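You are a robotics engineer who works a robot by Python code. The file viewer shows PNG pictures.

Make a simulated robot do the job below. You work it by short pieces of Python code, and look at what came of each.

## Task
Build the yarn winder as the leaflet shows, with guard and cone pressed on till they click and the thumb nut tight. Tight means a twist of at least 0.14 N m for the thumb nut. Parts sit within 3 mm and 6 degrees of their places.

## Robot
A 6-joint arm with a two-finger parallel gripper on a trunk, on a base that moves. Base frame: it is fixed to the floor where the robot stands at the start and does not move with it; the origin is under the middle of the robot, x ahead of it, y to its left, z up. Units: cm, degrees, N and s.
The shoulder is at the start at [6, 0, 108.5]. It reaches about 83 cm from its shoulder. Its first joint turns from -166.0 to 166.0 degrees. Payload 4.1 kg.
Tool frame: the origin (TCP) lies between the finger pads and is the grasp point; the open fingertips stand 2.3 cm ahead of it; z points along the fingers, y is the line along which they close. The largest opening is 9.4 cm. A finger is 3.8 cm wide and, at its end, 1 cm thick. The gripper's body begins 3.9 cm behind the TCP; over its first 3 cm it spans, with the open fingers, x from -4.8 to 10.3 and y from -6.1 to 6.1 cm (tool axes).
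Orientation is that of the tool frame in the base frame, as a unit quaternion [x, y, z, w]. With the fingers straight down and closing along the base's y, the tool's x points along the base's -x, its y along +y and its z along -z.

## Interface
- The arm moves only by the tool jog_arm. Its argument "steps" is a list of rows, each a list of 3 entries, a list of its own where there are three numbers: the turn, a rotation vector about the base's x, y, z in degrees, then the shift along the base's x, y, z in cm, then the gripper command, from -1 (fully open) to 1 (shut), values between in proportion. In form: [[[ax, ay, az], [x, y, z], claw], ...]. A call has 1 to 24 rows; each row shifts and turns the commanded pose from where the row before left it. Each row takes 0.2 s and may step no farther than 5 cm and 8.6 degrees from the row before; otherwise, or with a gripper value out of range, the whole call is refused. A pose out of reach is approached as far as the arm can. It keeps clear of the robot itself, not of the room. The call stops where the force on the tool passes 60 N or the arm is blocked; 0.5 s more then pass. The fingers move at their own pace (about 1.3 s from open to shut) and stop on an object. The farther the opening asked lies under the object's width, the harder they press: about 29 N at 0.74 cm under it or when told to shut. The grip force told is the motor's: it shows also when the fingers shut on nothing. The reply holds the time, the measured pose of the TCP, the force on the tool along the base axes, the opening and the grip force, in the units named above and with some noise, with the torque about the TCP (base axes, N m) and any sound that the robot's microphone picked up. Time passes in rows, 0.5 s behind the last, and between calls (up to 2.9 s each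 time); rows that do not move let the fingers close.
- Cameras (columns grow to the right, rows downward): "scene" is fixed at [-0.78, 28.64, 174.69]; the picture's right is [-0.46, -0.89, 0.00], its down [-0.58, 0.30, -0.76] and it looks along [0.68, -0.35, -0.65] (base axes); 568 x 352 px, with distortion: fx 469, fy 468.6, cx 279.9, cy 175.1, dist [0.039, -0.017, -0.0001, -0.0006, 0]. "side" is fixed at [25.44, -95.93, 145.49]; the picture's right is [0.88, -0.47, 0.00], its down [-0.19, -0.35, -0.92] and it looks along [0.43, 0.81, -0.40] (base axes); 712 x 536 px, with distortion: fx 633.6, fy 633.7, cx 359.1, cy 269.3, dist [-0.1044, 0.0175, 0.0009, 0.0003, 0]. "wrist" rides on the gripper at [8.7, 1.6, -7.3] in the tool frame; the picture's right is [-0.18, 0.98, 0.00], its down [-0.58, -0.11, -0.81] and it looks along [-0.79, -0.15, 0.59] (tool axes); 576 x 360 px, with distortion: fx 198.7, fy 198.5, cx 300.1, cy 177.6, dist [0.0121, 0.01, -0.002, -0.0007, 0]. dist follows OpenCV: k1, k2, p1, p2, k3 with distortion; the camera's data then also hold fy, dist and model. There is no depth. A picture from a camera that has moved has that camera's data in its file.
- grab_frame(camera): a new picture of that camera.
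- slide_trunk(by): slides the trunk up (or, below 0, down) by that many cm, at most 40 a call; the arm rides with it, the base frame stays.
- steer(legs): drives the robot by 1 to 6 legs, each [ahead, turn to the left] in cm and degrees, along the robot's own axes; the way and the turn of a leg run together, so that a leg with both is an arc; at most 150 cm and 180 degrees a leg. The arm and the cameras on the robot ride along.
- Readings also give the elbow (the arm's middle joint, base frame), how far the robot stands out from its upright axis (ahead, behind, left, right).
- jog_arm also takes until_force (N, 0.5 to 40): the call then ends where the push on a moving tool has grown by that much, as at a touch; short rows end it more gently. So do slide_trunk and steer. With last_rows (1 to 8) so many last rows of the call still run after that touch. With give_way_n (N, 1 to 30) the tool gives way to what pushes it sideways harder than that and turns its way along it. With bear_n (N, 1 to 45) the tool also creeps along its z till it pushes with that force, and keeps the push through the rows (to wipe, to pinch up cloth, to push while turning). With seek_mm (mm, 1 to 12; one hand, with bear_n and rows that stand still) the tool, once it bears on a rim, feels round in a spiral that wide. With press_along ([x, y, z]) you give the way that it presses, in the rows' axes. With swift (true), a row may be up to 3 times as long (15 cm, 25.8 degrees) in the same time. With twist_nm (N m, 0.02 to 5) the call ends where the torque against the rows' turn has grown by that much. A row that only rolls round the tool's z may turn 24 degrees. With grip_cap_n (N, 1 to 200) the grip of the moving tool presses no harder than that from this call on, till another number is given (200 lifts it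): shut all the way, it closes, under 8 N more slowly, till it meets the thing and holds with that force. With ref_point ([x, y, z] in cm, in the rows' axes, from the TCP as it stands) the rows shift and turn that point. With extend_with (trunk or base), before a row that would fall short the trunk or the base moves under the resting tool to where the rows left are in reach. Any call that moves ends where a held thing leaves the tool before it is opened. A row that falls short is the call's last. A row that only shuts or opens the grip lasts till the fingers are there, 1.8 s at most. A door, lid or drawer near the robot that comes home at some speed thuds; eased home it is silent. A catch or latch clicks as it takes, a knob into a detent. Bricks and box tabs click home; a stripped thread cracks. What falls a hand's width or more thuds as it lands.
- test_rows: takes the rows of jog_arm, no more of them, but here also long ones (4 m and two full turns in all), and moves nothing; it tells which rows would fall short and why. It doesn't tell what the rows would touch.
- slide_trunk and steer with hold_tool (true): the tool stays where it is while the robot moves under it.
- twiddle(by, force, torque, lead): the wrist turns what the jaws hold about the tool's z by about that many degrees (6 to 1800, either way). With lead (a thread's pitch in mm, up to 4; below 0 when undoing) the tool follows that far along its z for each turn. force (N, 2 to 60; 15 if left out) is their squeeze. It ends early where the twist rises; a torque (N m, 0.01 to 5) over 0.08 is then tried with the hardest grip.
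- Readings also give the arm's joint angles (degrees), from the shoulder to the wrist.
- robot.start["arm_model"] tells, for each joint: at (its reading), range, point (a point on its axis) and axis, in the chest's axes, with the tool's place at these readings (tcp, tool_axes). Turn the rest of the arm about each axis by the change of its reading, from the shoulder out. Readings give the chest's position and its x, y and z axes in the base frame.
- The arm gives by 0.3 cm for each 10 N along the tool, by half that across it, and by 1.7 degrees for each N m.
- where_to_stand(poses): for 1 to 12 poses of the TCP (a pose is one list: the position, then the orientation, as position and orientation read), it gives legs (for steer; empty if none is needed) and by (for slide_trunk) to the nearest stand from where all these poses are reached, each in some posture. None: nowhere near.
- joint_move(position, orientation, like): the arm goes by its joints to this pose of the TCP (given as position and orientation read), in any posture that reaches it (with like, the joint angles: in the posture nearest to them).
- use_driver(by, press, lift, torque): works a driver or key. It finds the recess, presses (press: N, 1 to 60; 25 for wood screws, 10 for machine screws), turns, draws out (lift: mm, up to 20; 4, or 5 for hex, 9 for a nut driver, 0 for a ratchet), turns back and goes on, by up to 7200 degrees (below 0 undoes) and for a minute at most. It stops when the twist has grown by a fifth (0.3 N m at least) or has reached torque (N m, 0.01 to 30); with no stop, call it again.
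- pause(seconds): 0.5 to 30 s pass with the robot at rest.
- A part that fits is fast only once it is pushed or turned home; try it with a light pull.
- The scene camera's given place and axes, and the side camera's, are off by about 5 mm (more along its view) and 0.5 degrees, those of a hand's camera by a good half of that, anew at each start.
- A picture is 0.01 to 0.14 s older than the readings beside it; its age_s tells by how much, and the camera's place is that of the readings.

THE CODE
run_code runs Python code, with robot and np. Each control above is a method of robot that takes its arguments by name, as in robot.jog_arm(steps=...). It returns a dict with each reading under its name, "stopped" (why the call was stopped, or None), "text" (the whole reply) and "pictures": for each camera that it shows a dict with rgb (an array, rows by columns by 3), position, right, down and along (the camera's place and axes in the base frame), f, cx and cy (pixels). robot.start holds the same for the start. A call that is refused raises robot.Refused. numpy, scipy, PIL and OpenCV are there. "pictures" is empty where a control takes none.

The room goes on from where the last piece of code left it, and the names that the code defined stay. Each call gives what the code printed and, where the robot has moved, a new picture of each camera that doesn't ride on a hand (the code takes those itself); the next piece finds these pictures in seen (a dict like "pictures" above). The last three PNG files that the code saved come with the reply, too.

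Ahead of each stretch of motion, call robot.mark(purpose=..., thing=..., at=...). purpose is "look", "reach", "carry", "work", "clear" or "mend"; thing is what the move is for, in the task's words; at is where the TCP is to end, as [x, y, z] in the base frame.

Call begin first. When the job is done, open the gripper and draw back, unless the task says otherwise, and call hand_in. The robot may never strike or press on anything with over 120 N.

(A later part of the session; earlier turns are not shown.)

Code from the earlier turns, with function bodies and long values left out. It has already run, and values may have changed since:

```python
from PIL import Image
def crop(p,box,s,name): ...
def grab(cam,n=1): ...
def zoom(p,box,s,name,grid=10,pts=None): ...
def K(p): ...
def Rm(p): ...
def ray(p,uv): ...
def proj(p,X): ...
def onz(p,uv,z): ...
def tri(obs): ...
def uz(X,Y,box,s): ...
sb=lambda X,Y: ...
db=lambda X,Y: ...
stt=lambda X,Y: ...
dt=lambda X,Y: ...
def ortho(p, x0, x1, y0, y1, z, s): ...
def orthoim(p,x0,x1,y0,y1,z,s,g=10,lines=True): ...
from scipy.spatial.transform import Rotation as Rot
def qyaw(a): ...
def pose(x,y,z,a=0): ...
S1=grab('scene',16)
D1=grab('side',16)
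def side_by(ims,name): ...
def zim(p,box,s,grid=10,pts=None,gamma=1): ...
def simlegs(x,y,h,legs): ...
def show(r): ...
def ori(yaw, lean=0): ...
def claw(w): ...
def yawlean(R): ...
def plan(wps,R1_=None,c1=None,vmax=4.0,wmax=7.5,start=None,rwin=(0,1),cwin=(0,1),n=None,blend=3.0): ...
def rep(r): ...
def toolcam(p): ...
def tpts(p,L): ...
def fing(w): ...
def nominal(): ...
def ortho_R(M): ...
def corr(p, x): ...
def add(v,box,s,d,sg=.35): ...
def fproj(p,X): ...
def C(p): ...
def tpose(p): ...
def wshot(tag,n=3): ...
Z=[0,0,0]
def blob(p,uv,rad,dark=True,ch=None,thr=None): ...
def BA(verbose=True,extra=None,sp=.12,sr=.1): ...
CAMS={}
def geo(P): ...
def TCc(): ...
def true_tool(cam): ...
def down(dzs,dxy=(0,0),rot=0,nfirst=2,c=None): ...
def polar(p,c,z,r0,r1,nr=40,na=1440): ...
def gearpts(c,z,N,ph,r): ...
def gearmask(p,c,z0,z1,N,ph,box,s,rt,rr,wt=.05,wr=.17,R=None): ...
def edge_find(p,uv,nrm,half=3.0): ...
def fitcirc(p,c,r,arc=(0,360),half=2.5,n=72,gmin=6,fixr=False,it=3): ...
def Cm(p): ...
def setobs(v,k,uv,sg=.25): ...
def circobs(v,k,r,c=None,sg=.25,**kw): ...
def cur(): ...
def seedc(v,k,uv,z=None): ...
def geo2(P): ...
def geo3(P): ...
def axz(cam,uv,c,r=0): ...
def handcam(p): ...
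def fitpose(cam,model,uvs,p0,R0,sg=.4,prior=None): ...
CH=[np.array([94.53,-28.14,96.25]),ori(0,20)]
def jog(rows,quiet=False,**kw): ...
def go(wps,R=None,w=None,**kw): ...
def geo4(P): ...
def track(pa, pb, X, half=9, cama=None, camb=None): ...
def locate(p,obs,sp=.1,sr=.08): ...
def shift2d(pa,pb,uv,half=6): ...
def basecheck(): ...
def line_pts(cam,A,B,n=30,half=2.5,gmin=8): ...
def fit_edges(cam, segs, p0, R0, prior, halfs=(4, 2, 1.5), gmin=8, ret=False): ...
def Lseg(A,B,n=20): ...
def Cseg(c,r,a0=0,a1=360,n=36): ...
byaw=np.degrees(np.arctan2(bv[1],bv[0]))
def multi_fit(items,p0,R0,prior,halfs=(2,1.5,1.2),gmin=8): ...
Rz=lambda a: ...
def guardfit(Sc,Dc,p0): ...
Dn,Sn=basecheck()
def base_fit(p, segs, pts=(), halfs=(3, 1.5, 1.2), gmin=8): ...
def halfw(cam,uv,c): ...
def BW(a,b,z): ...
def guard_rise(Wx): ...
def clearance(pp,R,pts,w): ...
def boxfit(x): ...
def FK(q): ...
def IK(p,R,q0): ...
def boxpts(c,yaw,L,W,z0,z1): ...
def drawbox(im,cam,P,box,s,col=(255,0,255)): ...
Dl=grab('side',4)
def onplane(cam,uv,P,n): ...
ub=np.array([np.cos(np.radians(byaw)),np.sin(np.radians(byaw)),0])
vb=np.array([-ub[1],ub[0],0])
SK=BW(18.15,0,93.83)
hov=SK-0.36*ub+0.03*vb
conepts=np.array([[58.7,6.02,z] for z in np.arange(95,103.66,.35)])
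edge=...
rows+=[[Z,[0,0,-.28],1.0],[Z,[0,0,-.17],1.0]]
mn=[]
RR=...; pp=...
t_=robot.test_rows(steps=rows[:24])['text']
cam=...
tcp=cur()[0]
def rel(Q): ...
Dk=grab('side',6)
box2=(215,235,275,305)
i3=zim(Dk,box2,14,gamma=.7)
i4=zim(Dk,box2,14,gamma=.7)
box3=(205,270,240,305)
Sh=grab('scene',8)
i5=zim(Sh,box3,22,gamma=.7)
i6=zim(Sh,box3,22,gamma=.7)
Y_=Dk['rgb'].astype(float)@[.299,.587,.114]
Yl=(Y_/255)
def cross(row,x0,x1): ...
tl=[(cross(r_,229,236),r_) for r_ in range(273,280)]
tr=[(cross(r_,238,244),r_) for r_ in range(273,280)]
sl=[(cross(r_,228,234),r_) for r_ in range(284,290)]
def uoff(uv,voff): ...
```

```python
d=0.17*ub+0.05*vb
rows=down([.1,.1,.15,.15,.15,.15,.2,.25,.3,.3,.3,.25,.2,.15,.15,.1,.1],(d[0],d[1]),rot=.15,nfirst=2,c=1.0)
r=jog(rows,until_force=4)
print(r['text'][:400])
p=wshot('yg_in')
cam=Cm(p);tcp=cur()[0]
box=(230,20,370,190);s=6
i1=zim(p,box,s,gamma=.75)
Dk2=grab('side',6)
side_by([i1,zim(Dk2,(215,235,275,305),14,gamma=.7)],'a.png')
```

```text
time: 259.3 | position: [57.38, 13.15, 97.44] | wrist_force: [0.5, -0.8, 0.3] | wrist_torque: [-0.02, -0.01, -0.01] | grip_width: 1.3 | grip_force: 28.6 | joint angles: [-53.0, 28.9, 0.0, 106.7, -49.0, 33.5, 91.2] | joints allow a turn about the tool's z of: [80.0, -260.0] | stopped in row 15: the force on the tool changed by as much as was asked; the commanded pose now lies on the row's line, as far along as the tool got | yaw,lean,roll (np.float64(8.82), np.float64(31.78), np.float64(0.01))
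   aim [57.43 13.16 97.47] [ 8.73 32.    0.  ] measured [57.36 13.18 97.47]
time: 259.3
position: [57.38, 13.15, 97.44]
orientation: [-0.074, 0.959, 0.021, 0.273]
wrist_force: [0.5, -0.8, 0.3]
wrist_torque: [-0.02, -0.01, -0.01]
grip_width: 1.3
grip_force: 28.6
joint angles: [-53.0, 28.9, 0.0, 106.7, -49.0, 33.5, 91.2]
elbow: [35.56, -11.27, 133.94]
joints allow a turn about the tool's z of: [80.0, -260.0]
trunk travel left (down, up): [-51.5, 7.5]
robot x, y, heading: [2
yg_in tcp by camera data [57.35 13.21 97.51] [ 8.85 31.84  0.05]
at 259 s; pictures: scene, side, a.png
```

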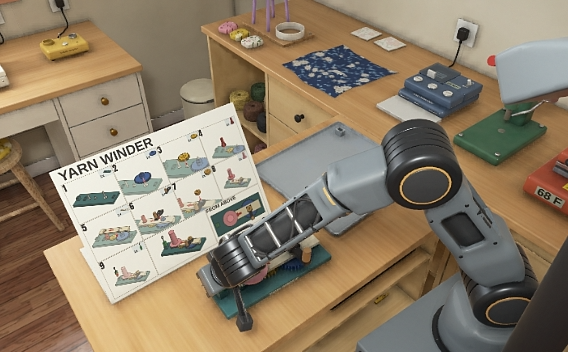

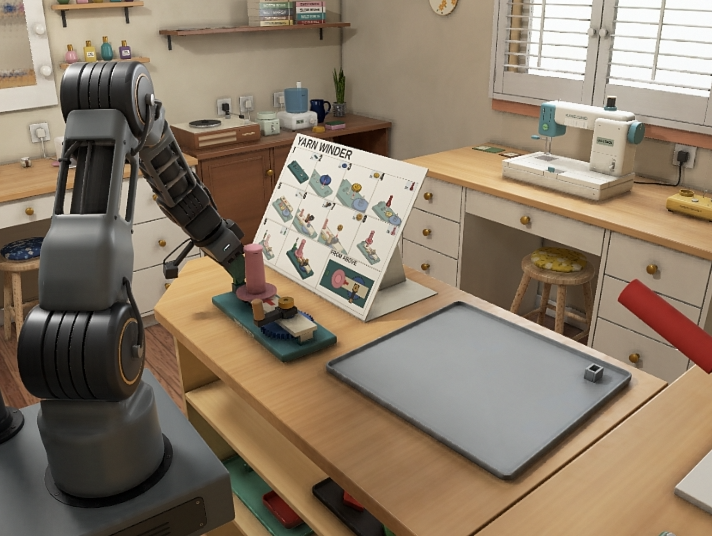

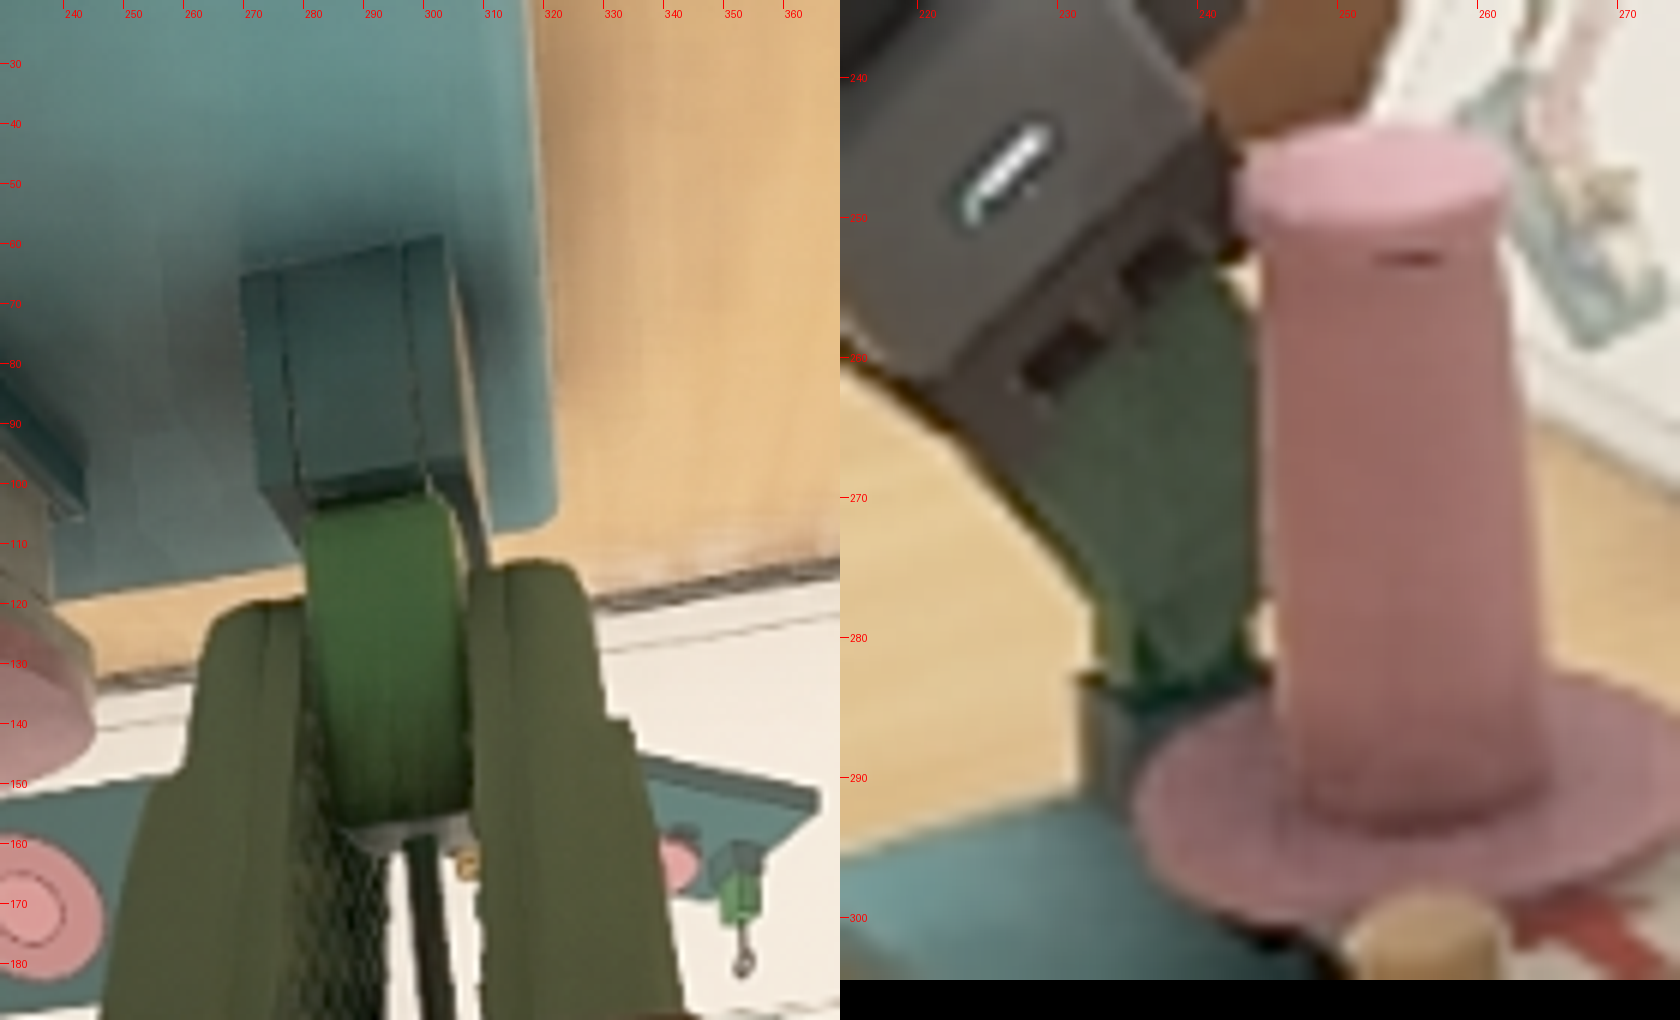

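```python
robot.mark(purpose='work',thing='yarn guide',at=[57.38,13.16,97.3])
r=jog(down([.08]*7,c=1.0),until_force=8)
print(r['text'][:300])
p2=wshot('yg_press')
box=(255,45,335,175);s=8
side_by([zim(p,box,s,gamma=.6),zim(p2,box,s,gamma=.6)],'a.png')
```

```text
time: 260.9 | position: [57.37, 13.15, 97.44] | wrist_force: [0.9, -1.3, 0.5] | wrist_torque: [-0.04, -0.02, -0.01] | grip_width: 1.3 | grip_force: 29.1 | joint angles: [-53.0, 28.9, 0.0, 106.7, -48.9, 33.5, 91.2] | joints allow a turn about the tool's z of: [80.0, -260.0] | stopped in row 6: the force on the tool changed by as much as was asked; the commanded pose now lies on the row's line, as far along as the tool got | yaw,lean,roll (np.float64(8.82), np.float64(31.78), np.float64(0.01))
   aim [57.43 13.16 97.47] [ 8.73 32.    0.  ] measured [57.36 13.18 97.47]
time: 260.9
position: [57.37, 13.15, 97.44]
orientation: [-0.074, 0.959, 0.021, 0.273]
wrist_force: [0.9, -1.3, 0.5]
wrist_torque: [-0.04, -0.02, -0.01]
grip_width: 1.3
grip_force: 29.1
joint angles: [-53.0, 28.9, 0.0, 106.7, -48.9, 33.5, 91.2]
elbow: [35.56, -11.27, 133.94]
joints allow a turn abou
yg_press tcp by camera data [57.35 13.21 97.5 ] [ 8.84 31.83  0.07]
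at 261 s; pictures: scene, side, a.png
```

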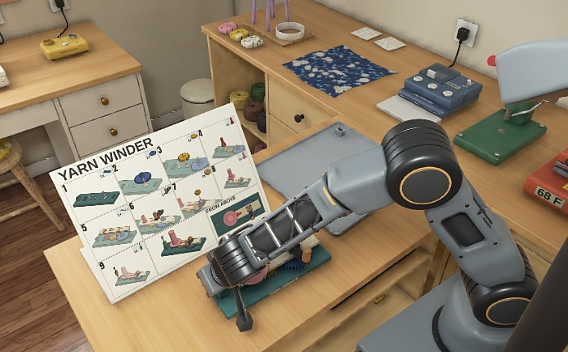

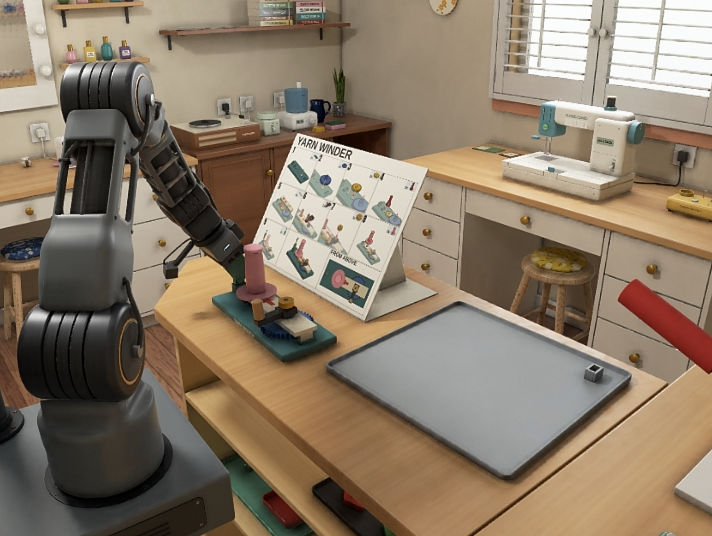

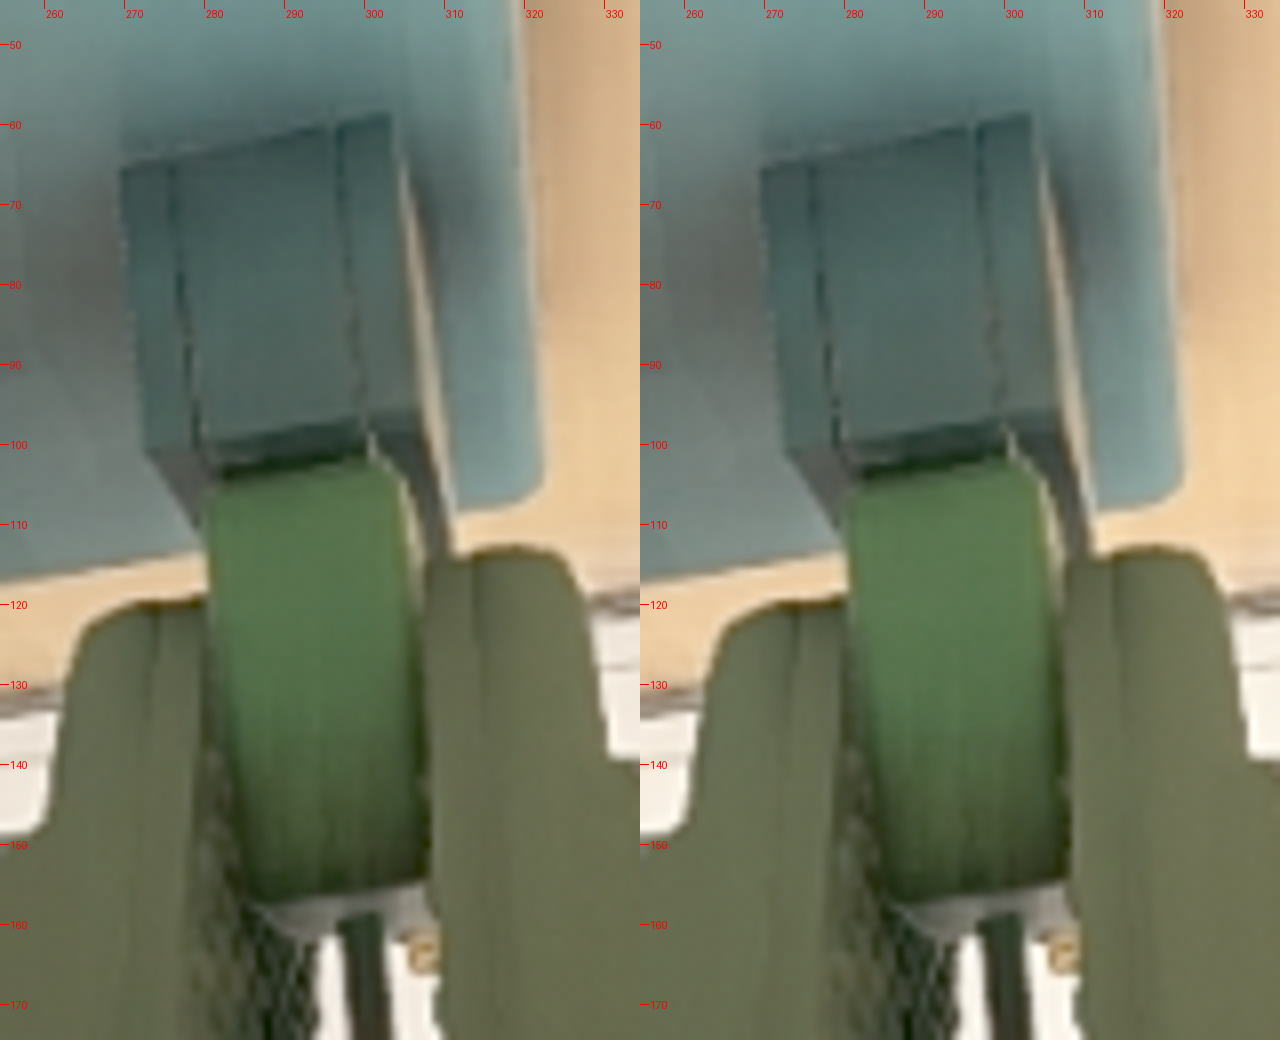

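```python
zt=CH[1].apply([0,0,1])
ds=[.3,.8,1.4,2.0,2.4,2.6,2.6,2.4,1.8,1.1,.5]
cl=[claw(2.7)]*5+[claw(4),claw(5.5),claw(7),claw(8.4),-1,-1]
rows=[[Z,Z,claw(2.7)]]+[[Z,(-zt*d_).tolist(),c_] for d_,c_ in zip(ds,cl)]
end=CH[0]-zt*sum(ds);print(end)
pp=CH[0].copy()
for a,s_,c in rows:
    pp=pp+s_;print(np.round(pp,1),np.round(clearance(pp,CH[1],conepts,(1-c)*4.7),1))
t_=robot.test_rows(steps=rows)['text'];print(t_)
if 'every row' in t_:
    robot.mark(purpose='clear',thing='yarn guide',at=np.round(end,1).tolist())
    r=jog(rows)
    print(r['text'])
    pf=wshot('final',5)
    zim(pf,(0,0,576,360),2.4,grid=0,gamma=.8).rotate(180).save('b.png')
    Df=grab('side',8);Sf=grab('scene',8)
    side_by([zim(Df,(200,225,350,370),7,gamma=.8),zim(Sf,(190,205,340,330),6,gamma=.8)],'a.png')
```

```text
[ 48.05  11.72 112.65]
[57.4 13.2 97.5] [6.8 2.5 0.  6.8]
[57.3 13.1 97.7] [6.8 2.5 0.  6.9]
[56.9 13.1 98.4] [6.8 2.5 0.1 7.2]
[56.1 13.  99.6] [6.8 2.5 1.5 7.7]
[ 55.1  12.8 101.3] [6.8 2.5 3.5 8.7]
[ 53.8  12.6 103.3] [ 6.9  2.6  5.9 10.2]
[ 52.5  12.4 105.5] [ 7.9  3.1  8.5 12.2]
[ 51.1  12.2 107.7] [ 9.6  5.1 11.1 14.4]
[ 49.8  12.  109.8] [11.6  7.3 13.5 16.5]
[ 48.9  11.8 111.3] [13.3  9.1 15.3 18.1]
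[ 48.3  11.8 112.2] [14.4 10.2 16.4 19.2]
[ 48.1  11.7 112.7] [14.8 10.7 16.9 19.6]
every row is in reach
time: 264.1 | position: [47.97, 11.62, 112.83] | wrist_force: [-0.6, -0.2, 1.1] | wrist_torque: [-0.01, -0.01, -0.03] | grip_width: 9.4 | grip_force: 0.1 | joint angles: [-64.2, 6.9, 0.0, 108.7, -35.5, 54.6, 81.9] | joints allow a turn about the tool's z of: [90.0, -250.0] | yaw,lean,roll (np.float64(8.57), np.float64(31.89), np.float64(0.06))
   aim [ 48.05  11.72 112.65] [ 8.73 32.    0.  ] measured [ 47.95  11.71 112.83]
time: 264.1
position: [47.97, 11.62, 112.83]
orientation: [-0.072, 0.959, 0.02, 0.274]
wrist_force: [-0.6, -0.2, 1.1]
wrist_torque: [-0.01, -0.01, -0.03]
grip_width: 9.4
grip_force: 0.1
joint angles: [-64.2, 6.9, 0.0, 108.7, -35.5, 54.6, 81.9]
elbow: [28.91, -19.94, 138.88]
joints allow a turn about the tool's z of: [90.0, -250.0]
trunk travel left (down, up): [-51.5, 7.5]
robot x, y, heading: [20.48, -27.78, 7.7]
stands out: [35.4, 25.8, 41.6, 26.8]
chest position: [20.68, -27.88, 108.31]
chest axes: [[0.9908, 0.1355, 0.0001], [-0.1355, 0.9908, -0.0001], [-0.0001, 0.0001, 1.0]]
final tcp by camera data [ 47.93  11.79 112.83] [ 8.69 32.    0.01]
at 264 s; pictures: scene, side, b.png, a.png
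```

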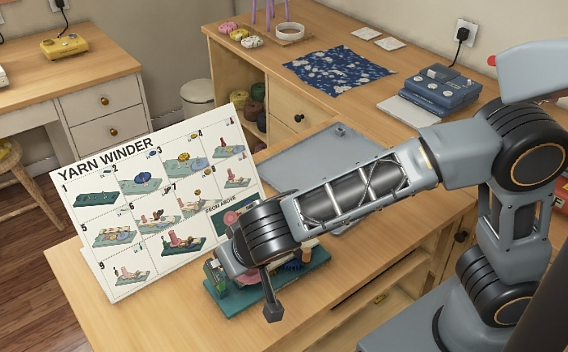

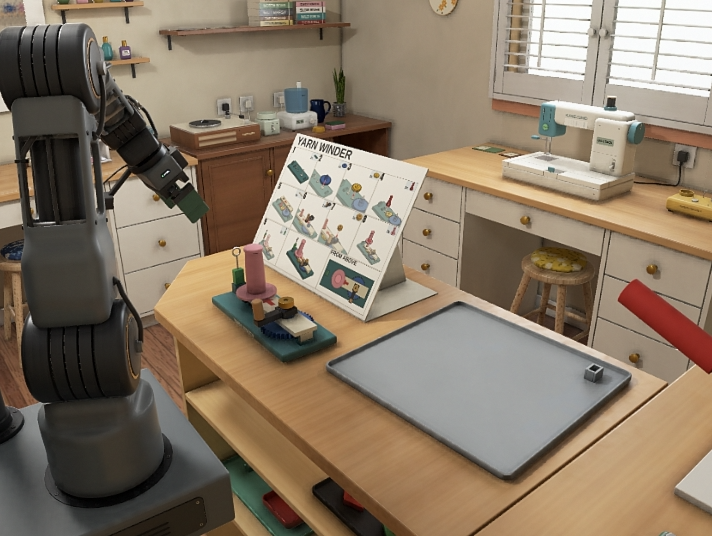

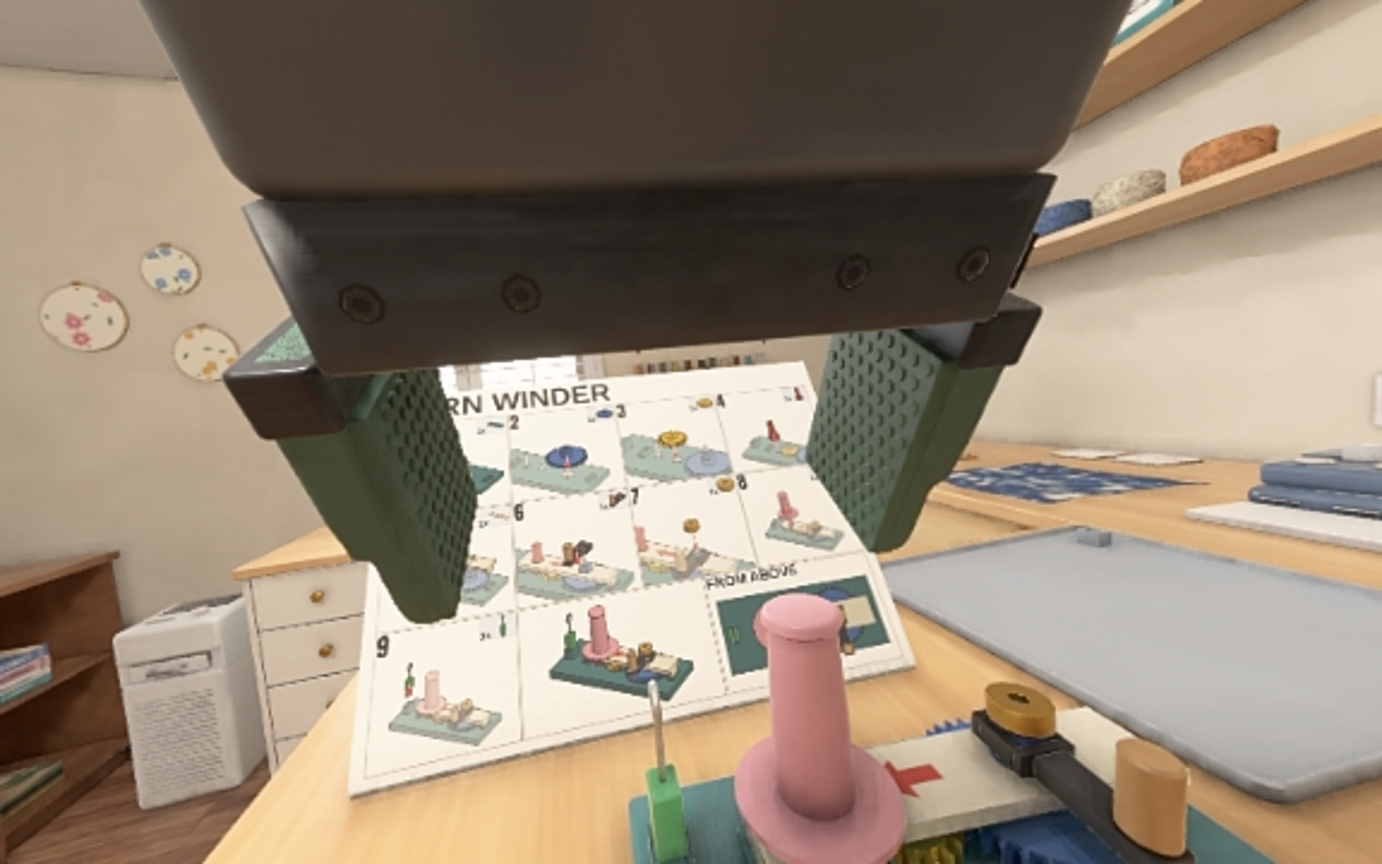

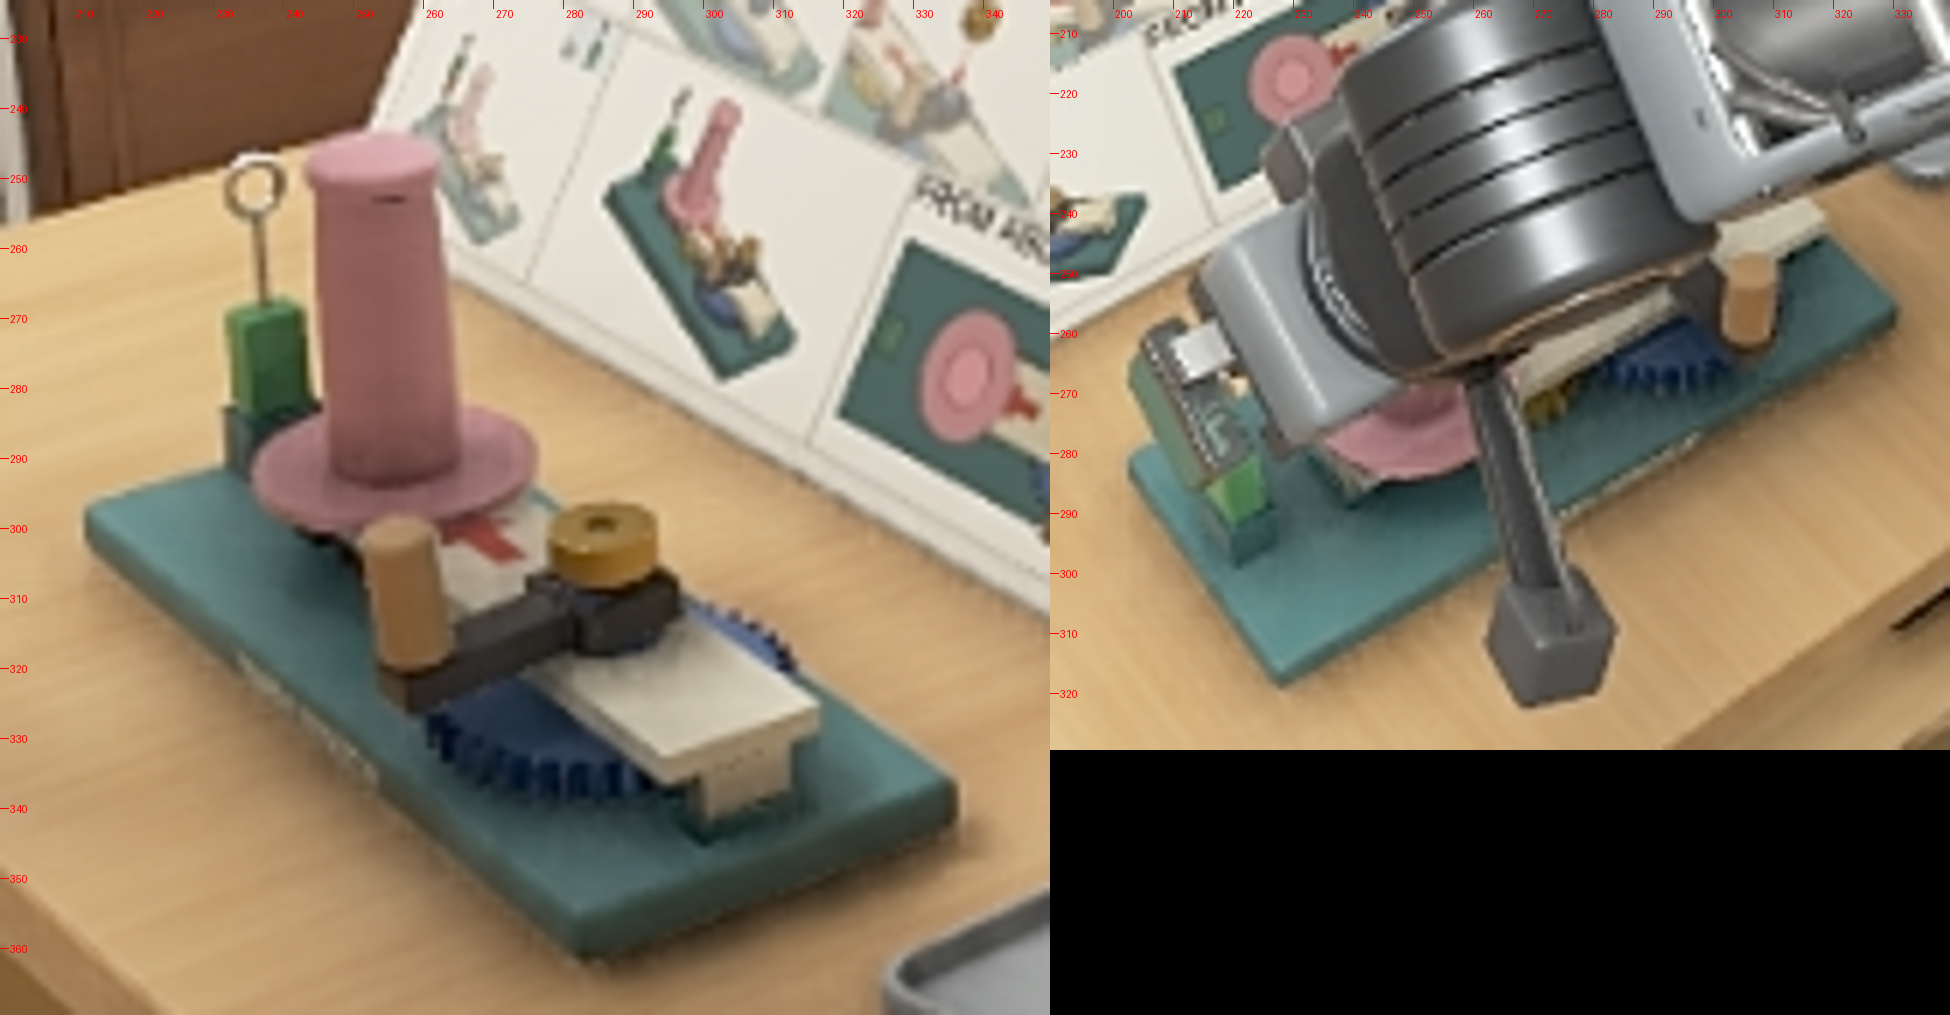

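```python
def g(p_): 
    a=(p_['rgb'] if isinstance(p_,dict) else p_).astype(np.float32)@np.array([.299,.587,.114],np.float32); return a
from scipy import ndimage as ndi, optimize as opt
def sh(A,B,box):
    A=g(A);B=g(B);x0,y0,x1,y1=box;yy_,xx_=np.mgrid[y0:y1,x0:x1];a=A[y0:y1,x0:x1].ravel()
    def f(q):
        b=ndi.map_coordinates(B,[yy_+q[1],xx_+q[0]],order=3).ravel();M=np.c_[b,np.ones_like(b)];return M@np.linalg.lstsq(M,a,rcond=None)[0]-a
    s=opt.least_squares(f,[0.01,0.01],diff_step=None,x_scale=1,method='lm',jac='2-point') if False else opt.minimize(lambda q:np.mean(f(q)**2),[0,0],method='Nelder-Mead',options=dict(initial_simplex=[[0,0],[.5,0],[0,.5]],xatol=.005))
    return np.round(s.x,2),round(float(np.sqrt(s.fun)),1)
for name,bx in [('guard end',(290,322,320,343)),('nut',(276,294,296,312)),('knob',(250,297,266,326)),('base corner',(270,345,300,366)),('base far corner',(208,292,228,308))]:
    print(name,'vs guard-seated',sh(Dn,Df,bx))
print('cone top vs before guide',sh(Dk,Df,(246,241,264,254)))
print('base vs start',sh(D1,Df,(270,350,300,366)),'stand',sh(Dl,Df,(582,364,606,384)),'tray',sh(D1,Df,(470,455,540,485)),'leaflet',sh(D1,Df,(300,140,420,230)))
ims=[Image.fromarray(D1['rgb'] if isinstance(D1,dict) else D1),Image.fromarray(Df['rgb'])];side_by(ims,'a.png')
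ims=[Image.fromarray(S1['rgb'] if isinstance(S1,dict) else S1),Image.fromarray(Sf['rgb'])];side_by([i.resize((852,528)) for i in ims],'b.png')
side_by([zim(Dn,(230,280,340,365),8,gamma=.8),zim(Df,(230,280,340,365),8,gamma=.8)],'c.png')
# guide upright?
cf=Cm(pf)
def rot180(X_,Y_): return np.array([576-X_/2.4-.5,360-Y_/2.4-.5])
for nm,a,b in [('wire foot',rot180(662,777),(237.6,267.8)),('ring centre',rot180(656,703),(235.9,250.8))]:
    print(nm,tri([(cf,a),(CAMS['D'],np.array(b))]))
```

```text
guard end vs guard-seated (array([-0.05,  0.02]), 14.1)
nut vs guard-seated (array([-3.5 ,  3.35]), 40.9)
knob vs guard-seated (array([-2.12, -1.46]), 28.8)
base corner vs guard-seated (array([0.01, 0.08]), 8.5)
base far corner vs guard-seated (array([ 0.01, -0.01]), 4.7)
cone top vs before guide (array([-0.02, -0.09]), 14.9)
base vs start (array([-0.01, -0.08]), 7.6) stand (array([-0.01,  0.02]), 4.7) tray (array([-0.02,  0.03]), 4.5) leaflet (array([-0., -0.]), 0.7)
wire foot (array([57.72, 13.21, 97.  ]), [array([-0.18, -0.92]), array([ 0.2 , -0.37])])
ring centre (array([ 57.63,  13.13, 100.58]), [array([-0.13, -0.55]), array([ 0.11, -0.26])])
at 264 s; pictures: a.png, b.png, c.png
```

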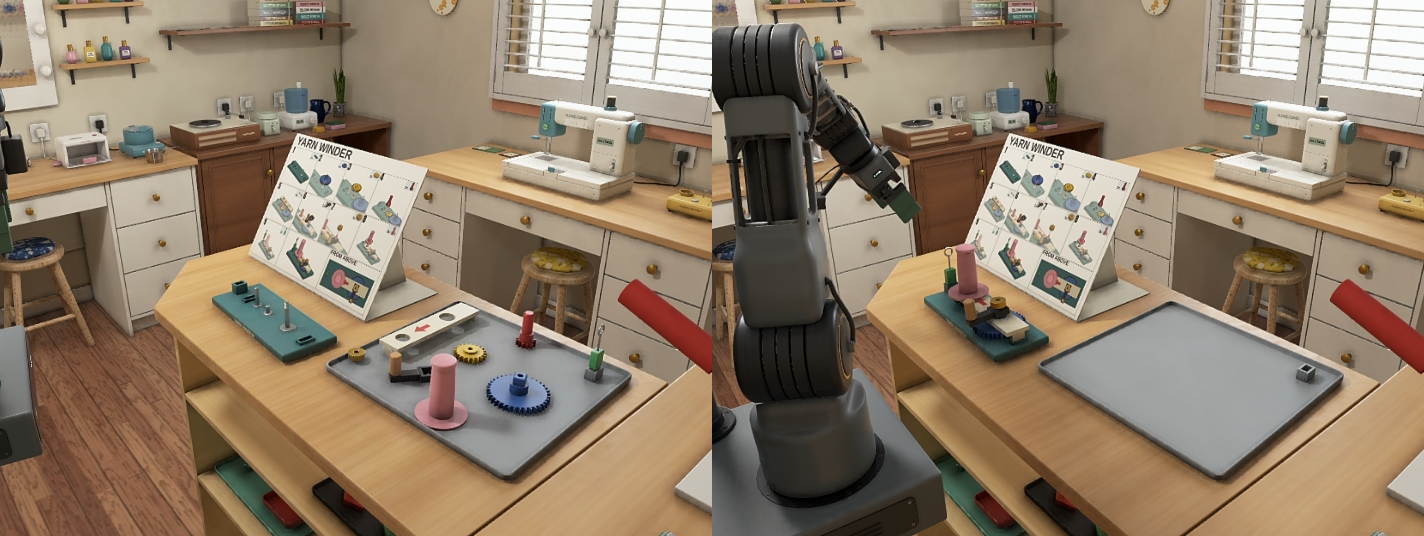

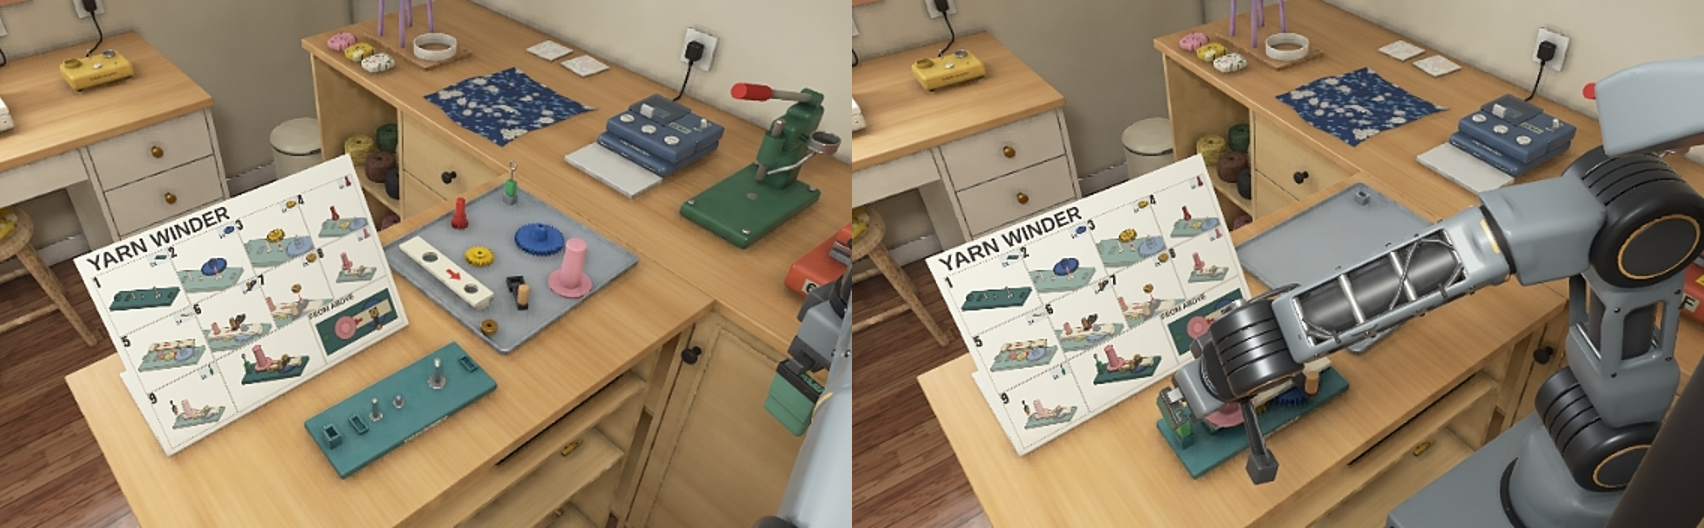

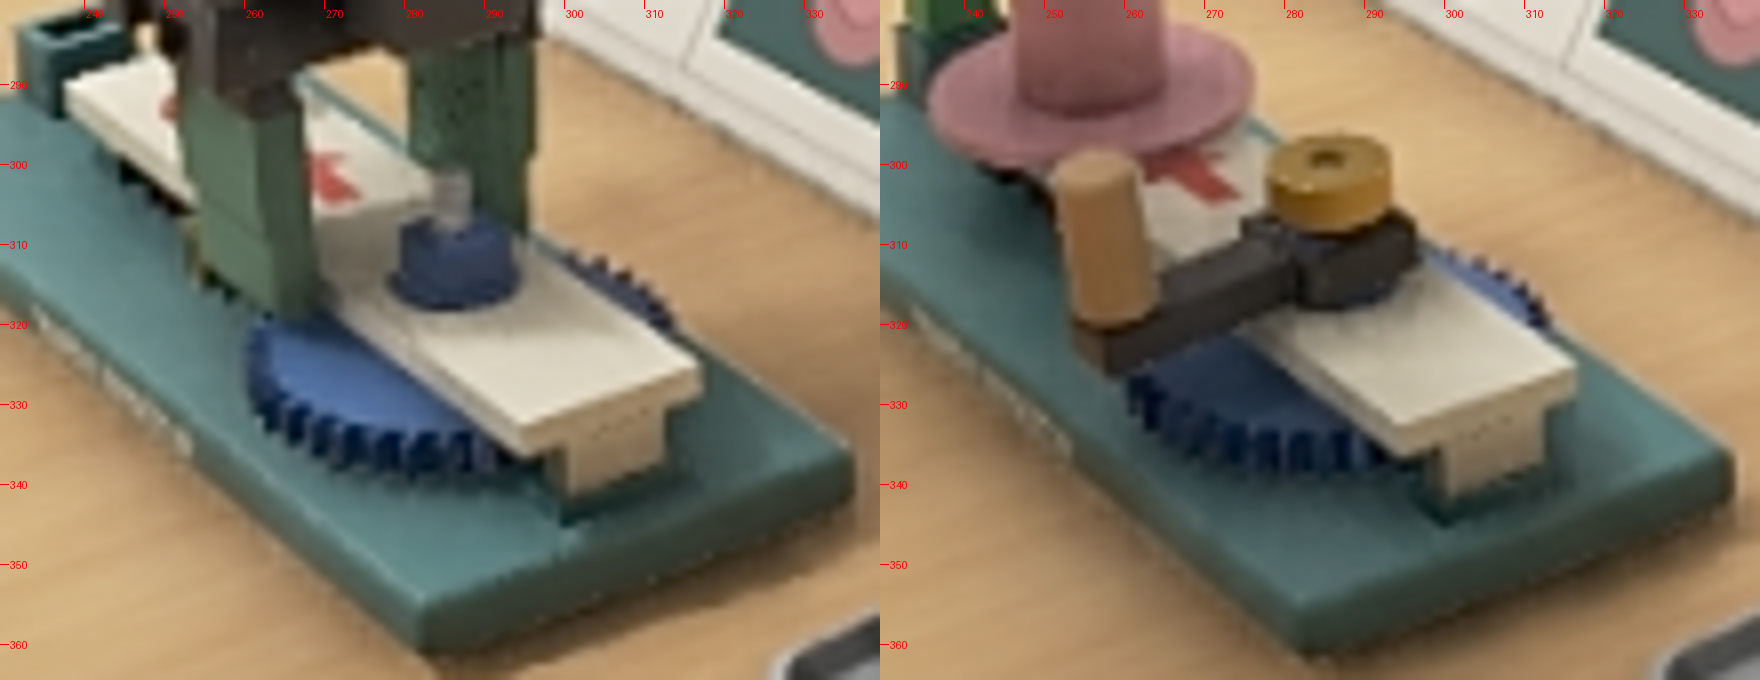

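Request:
hand_in()

```text
Handed in.
```

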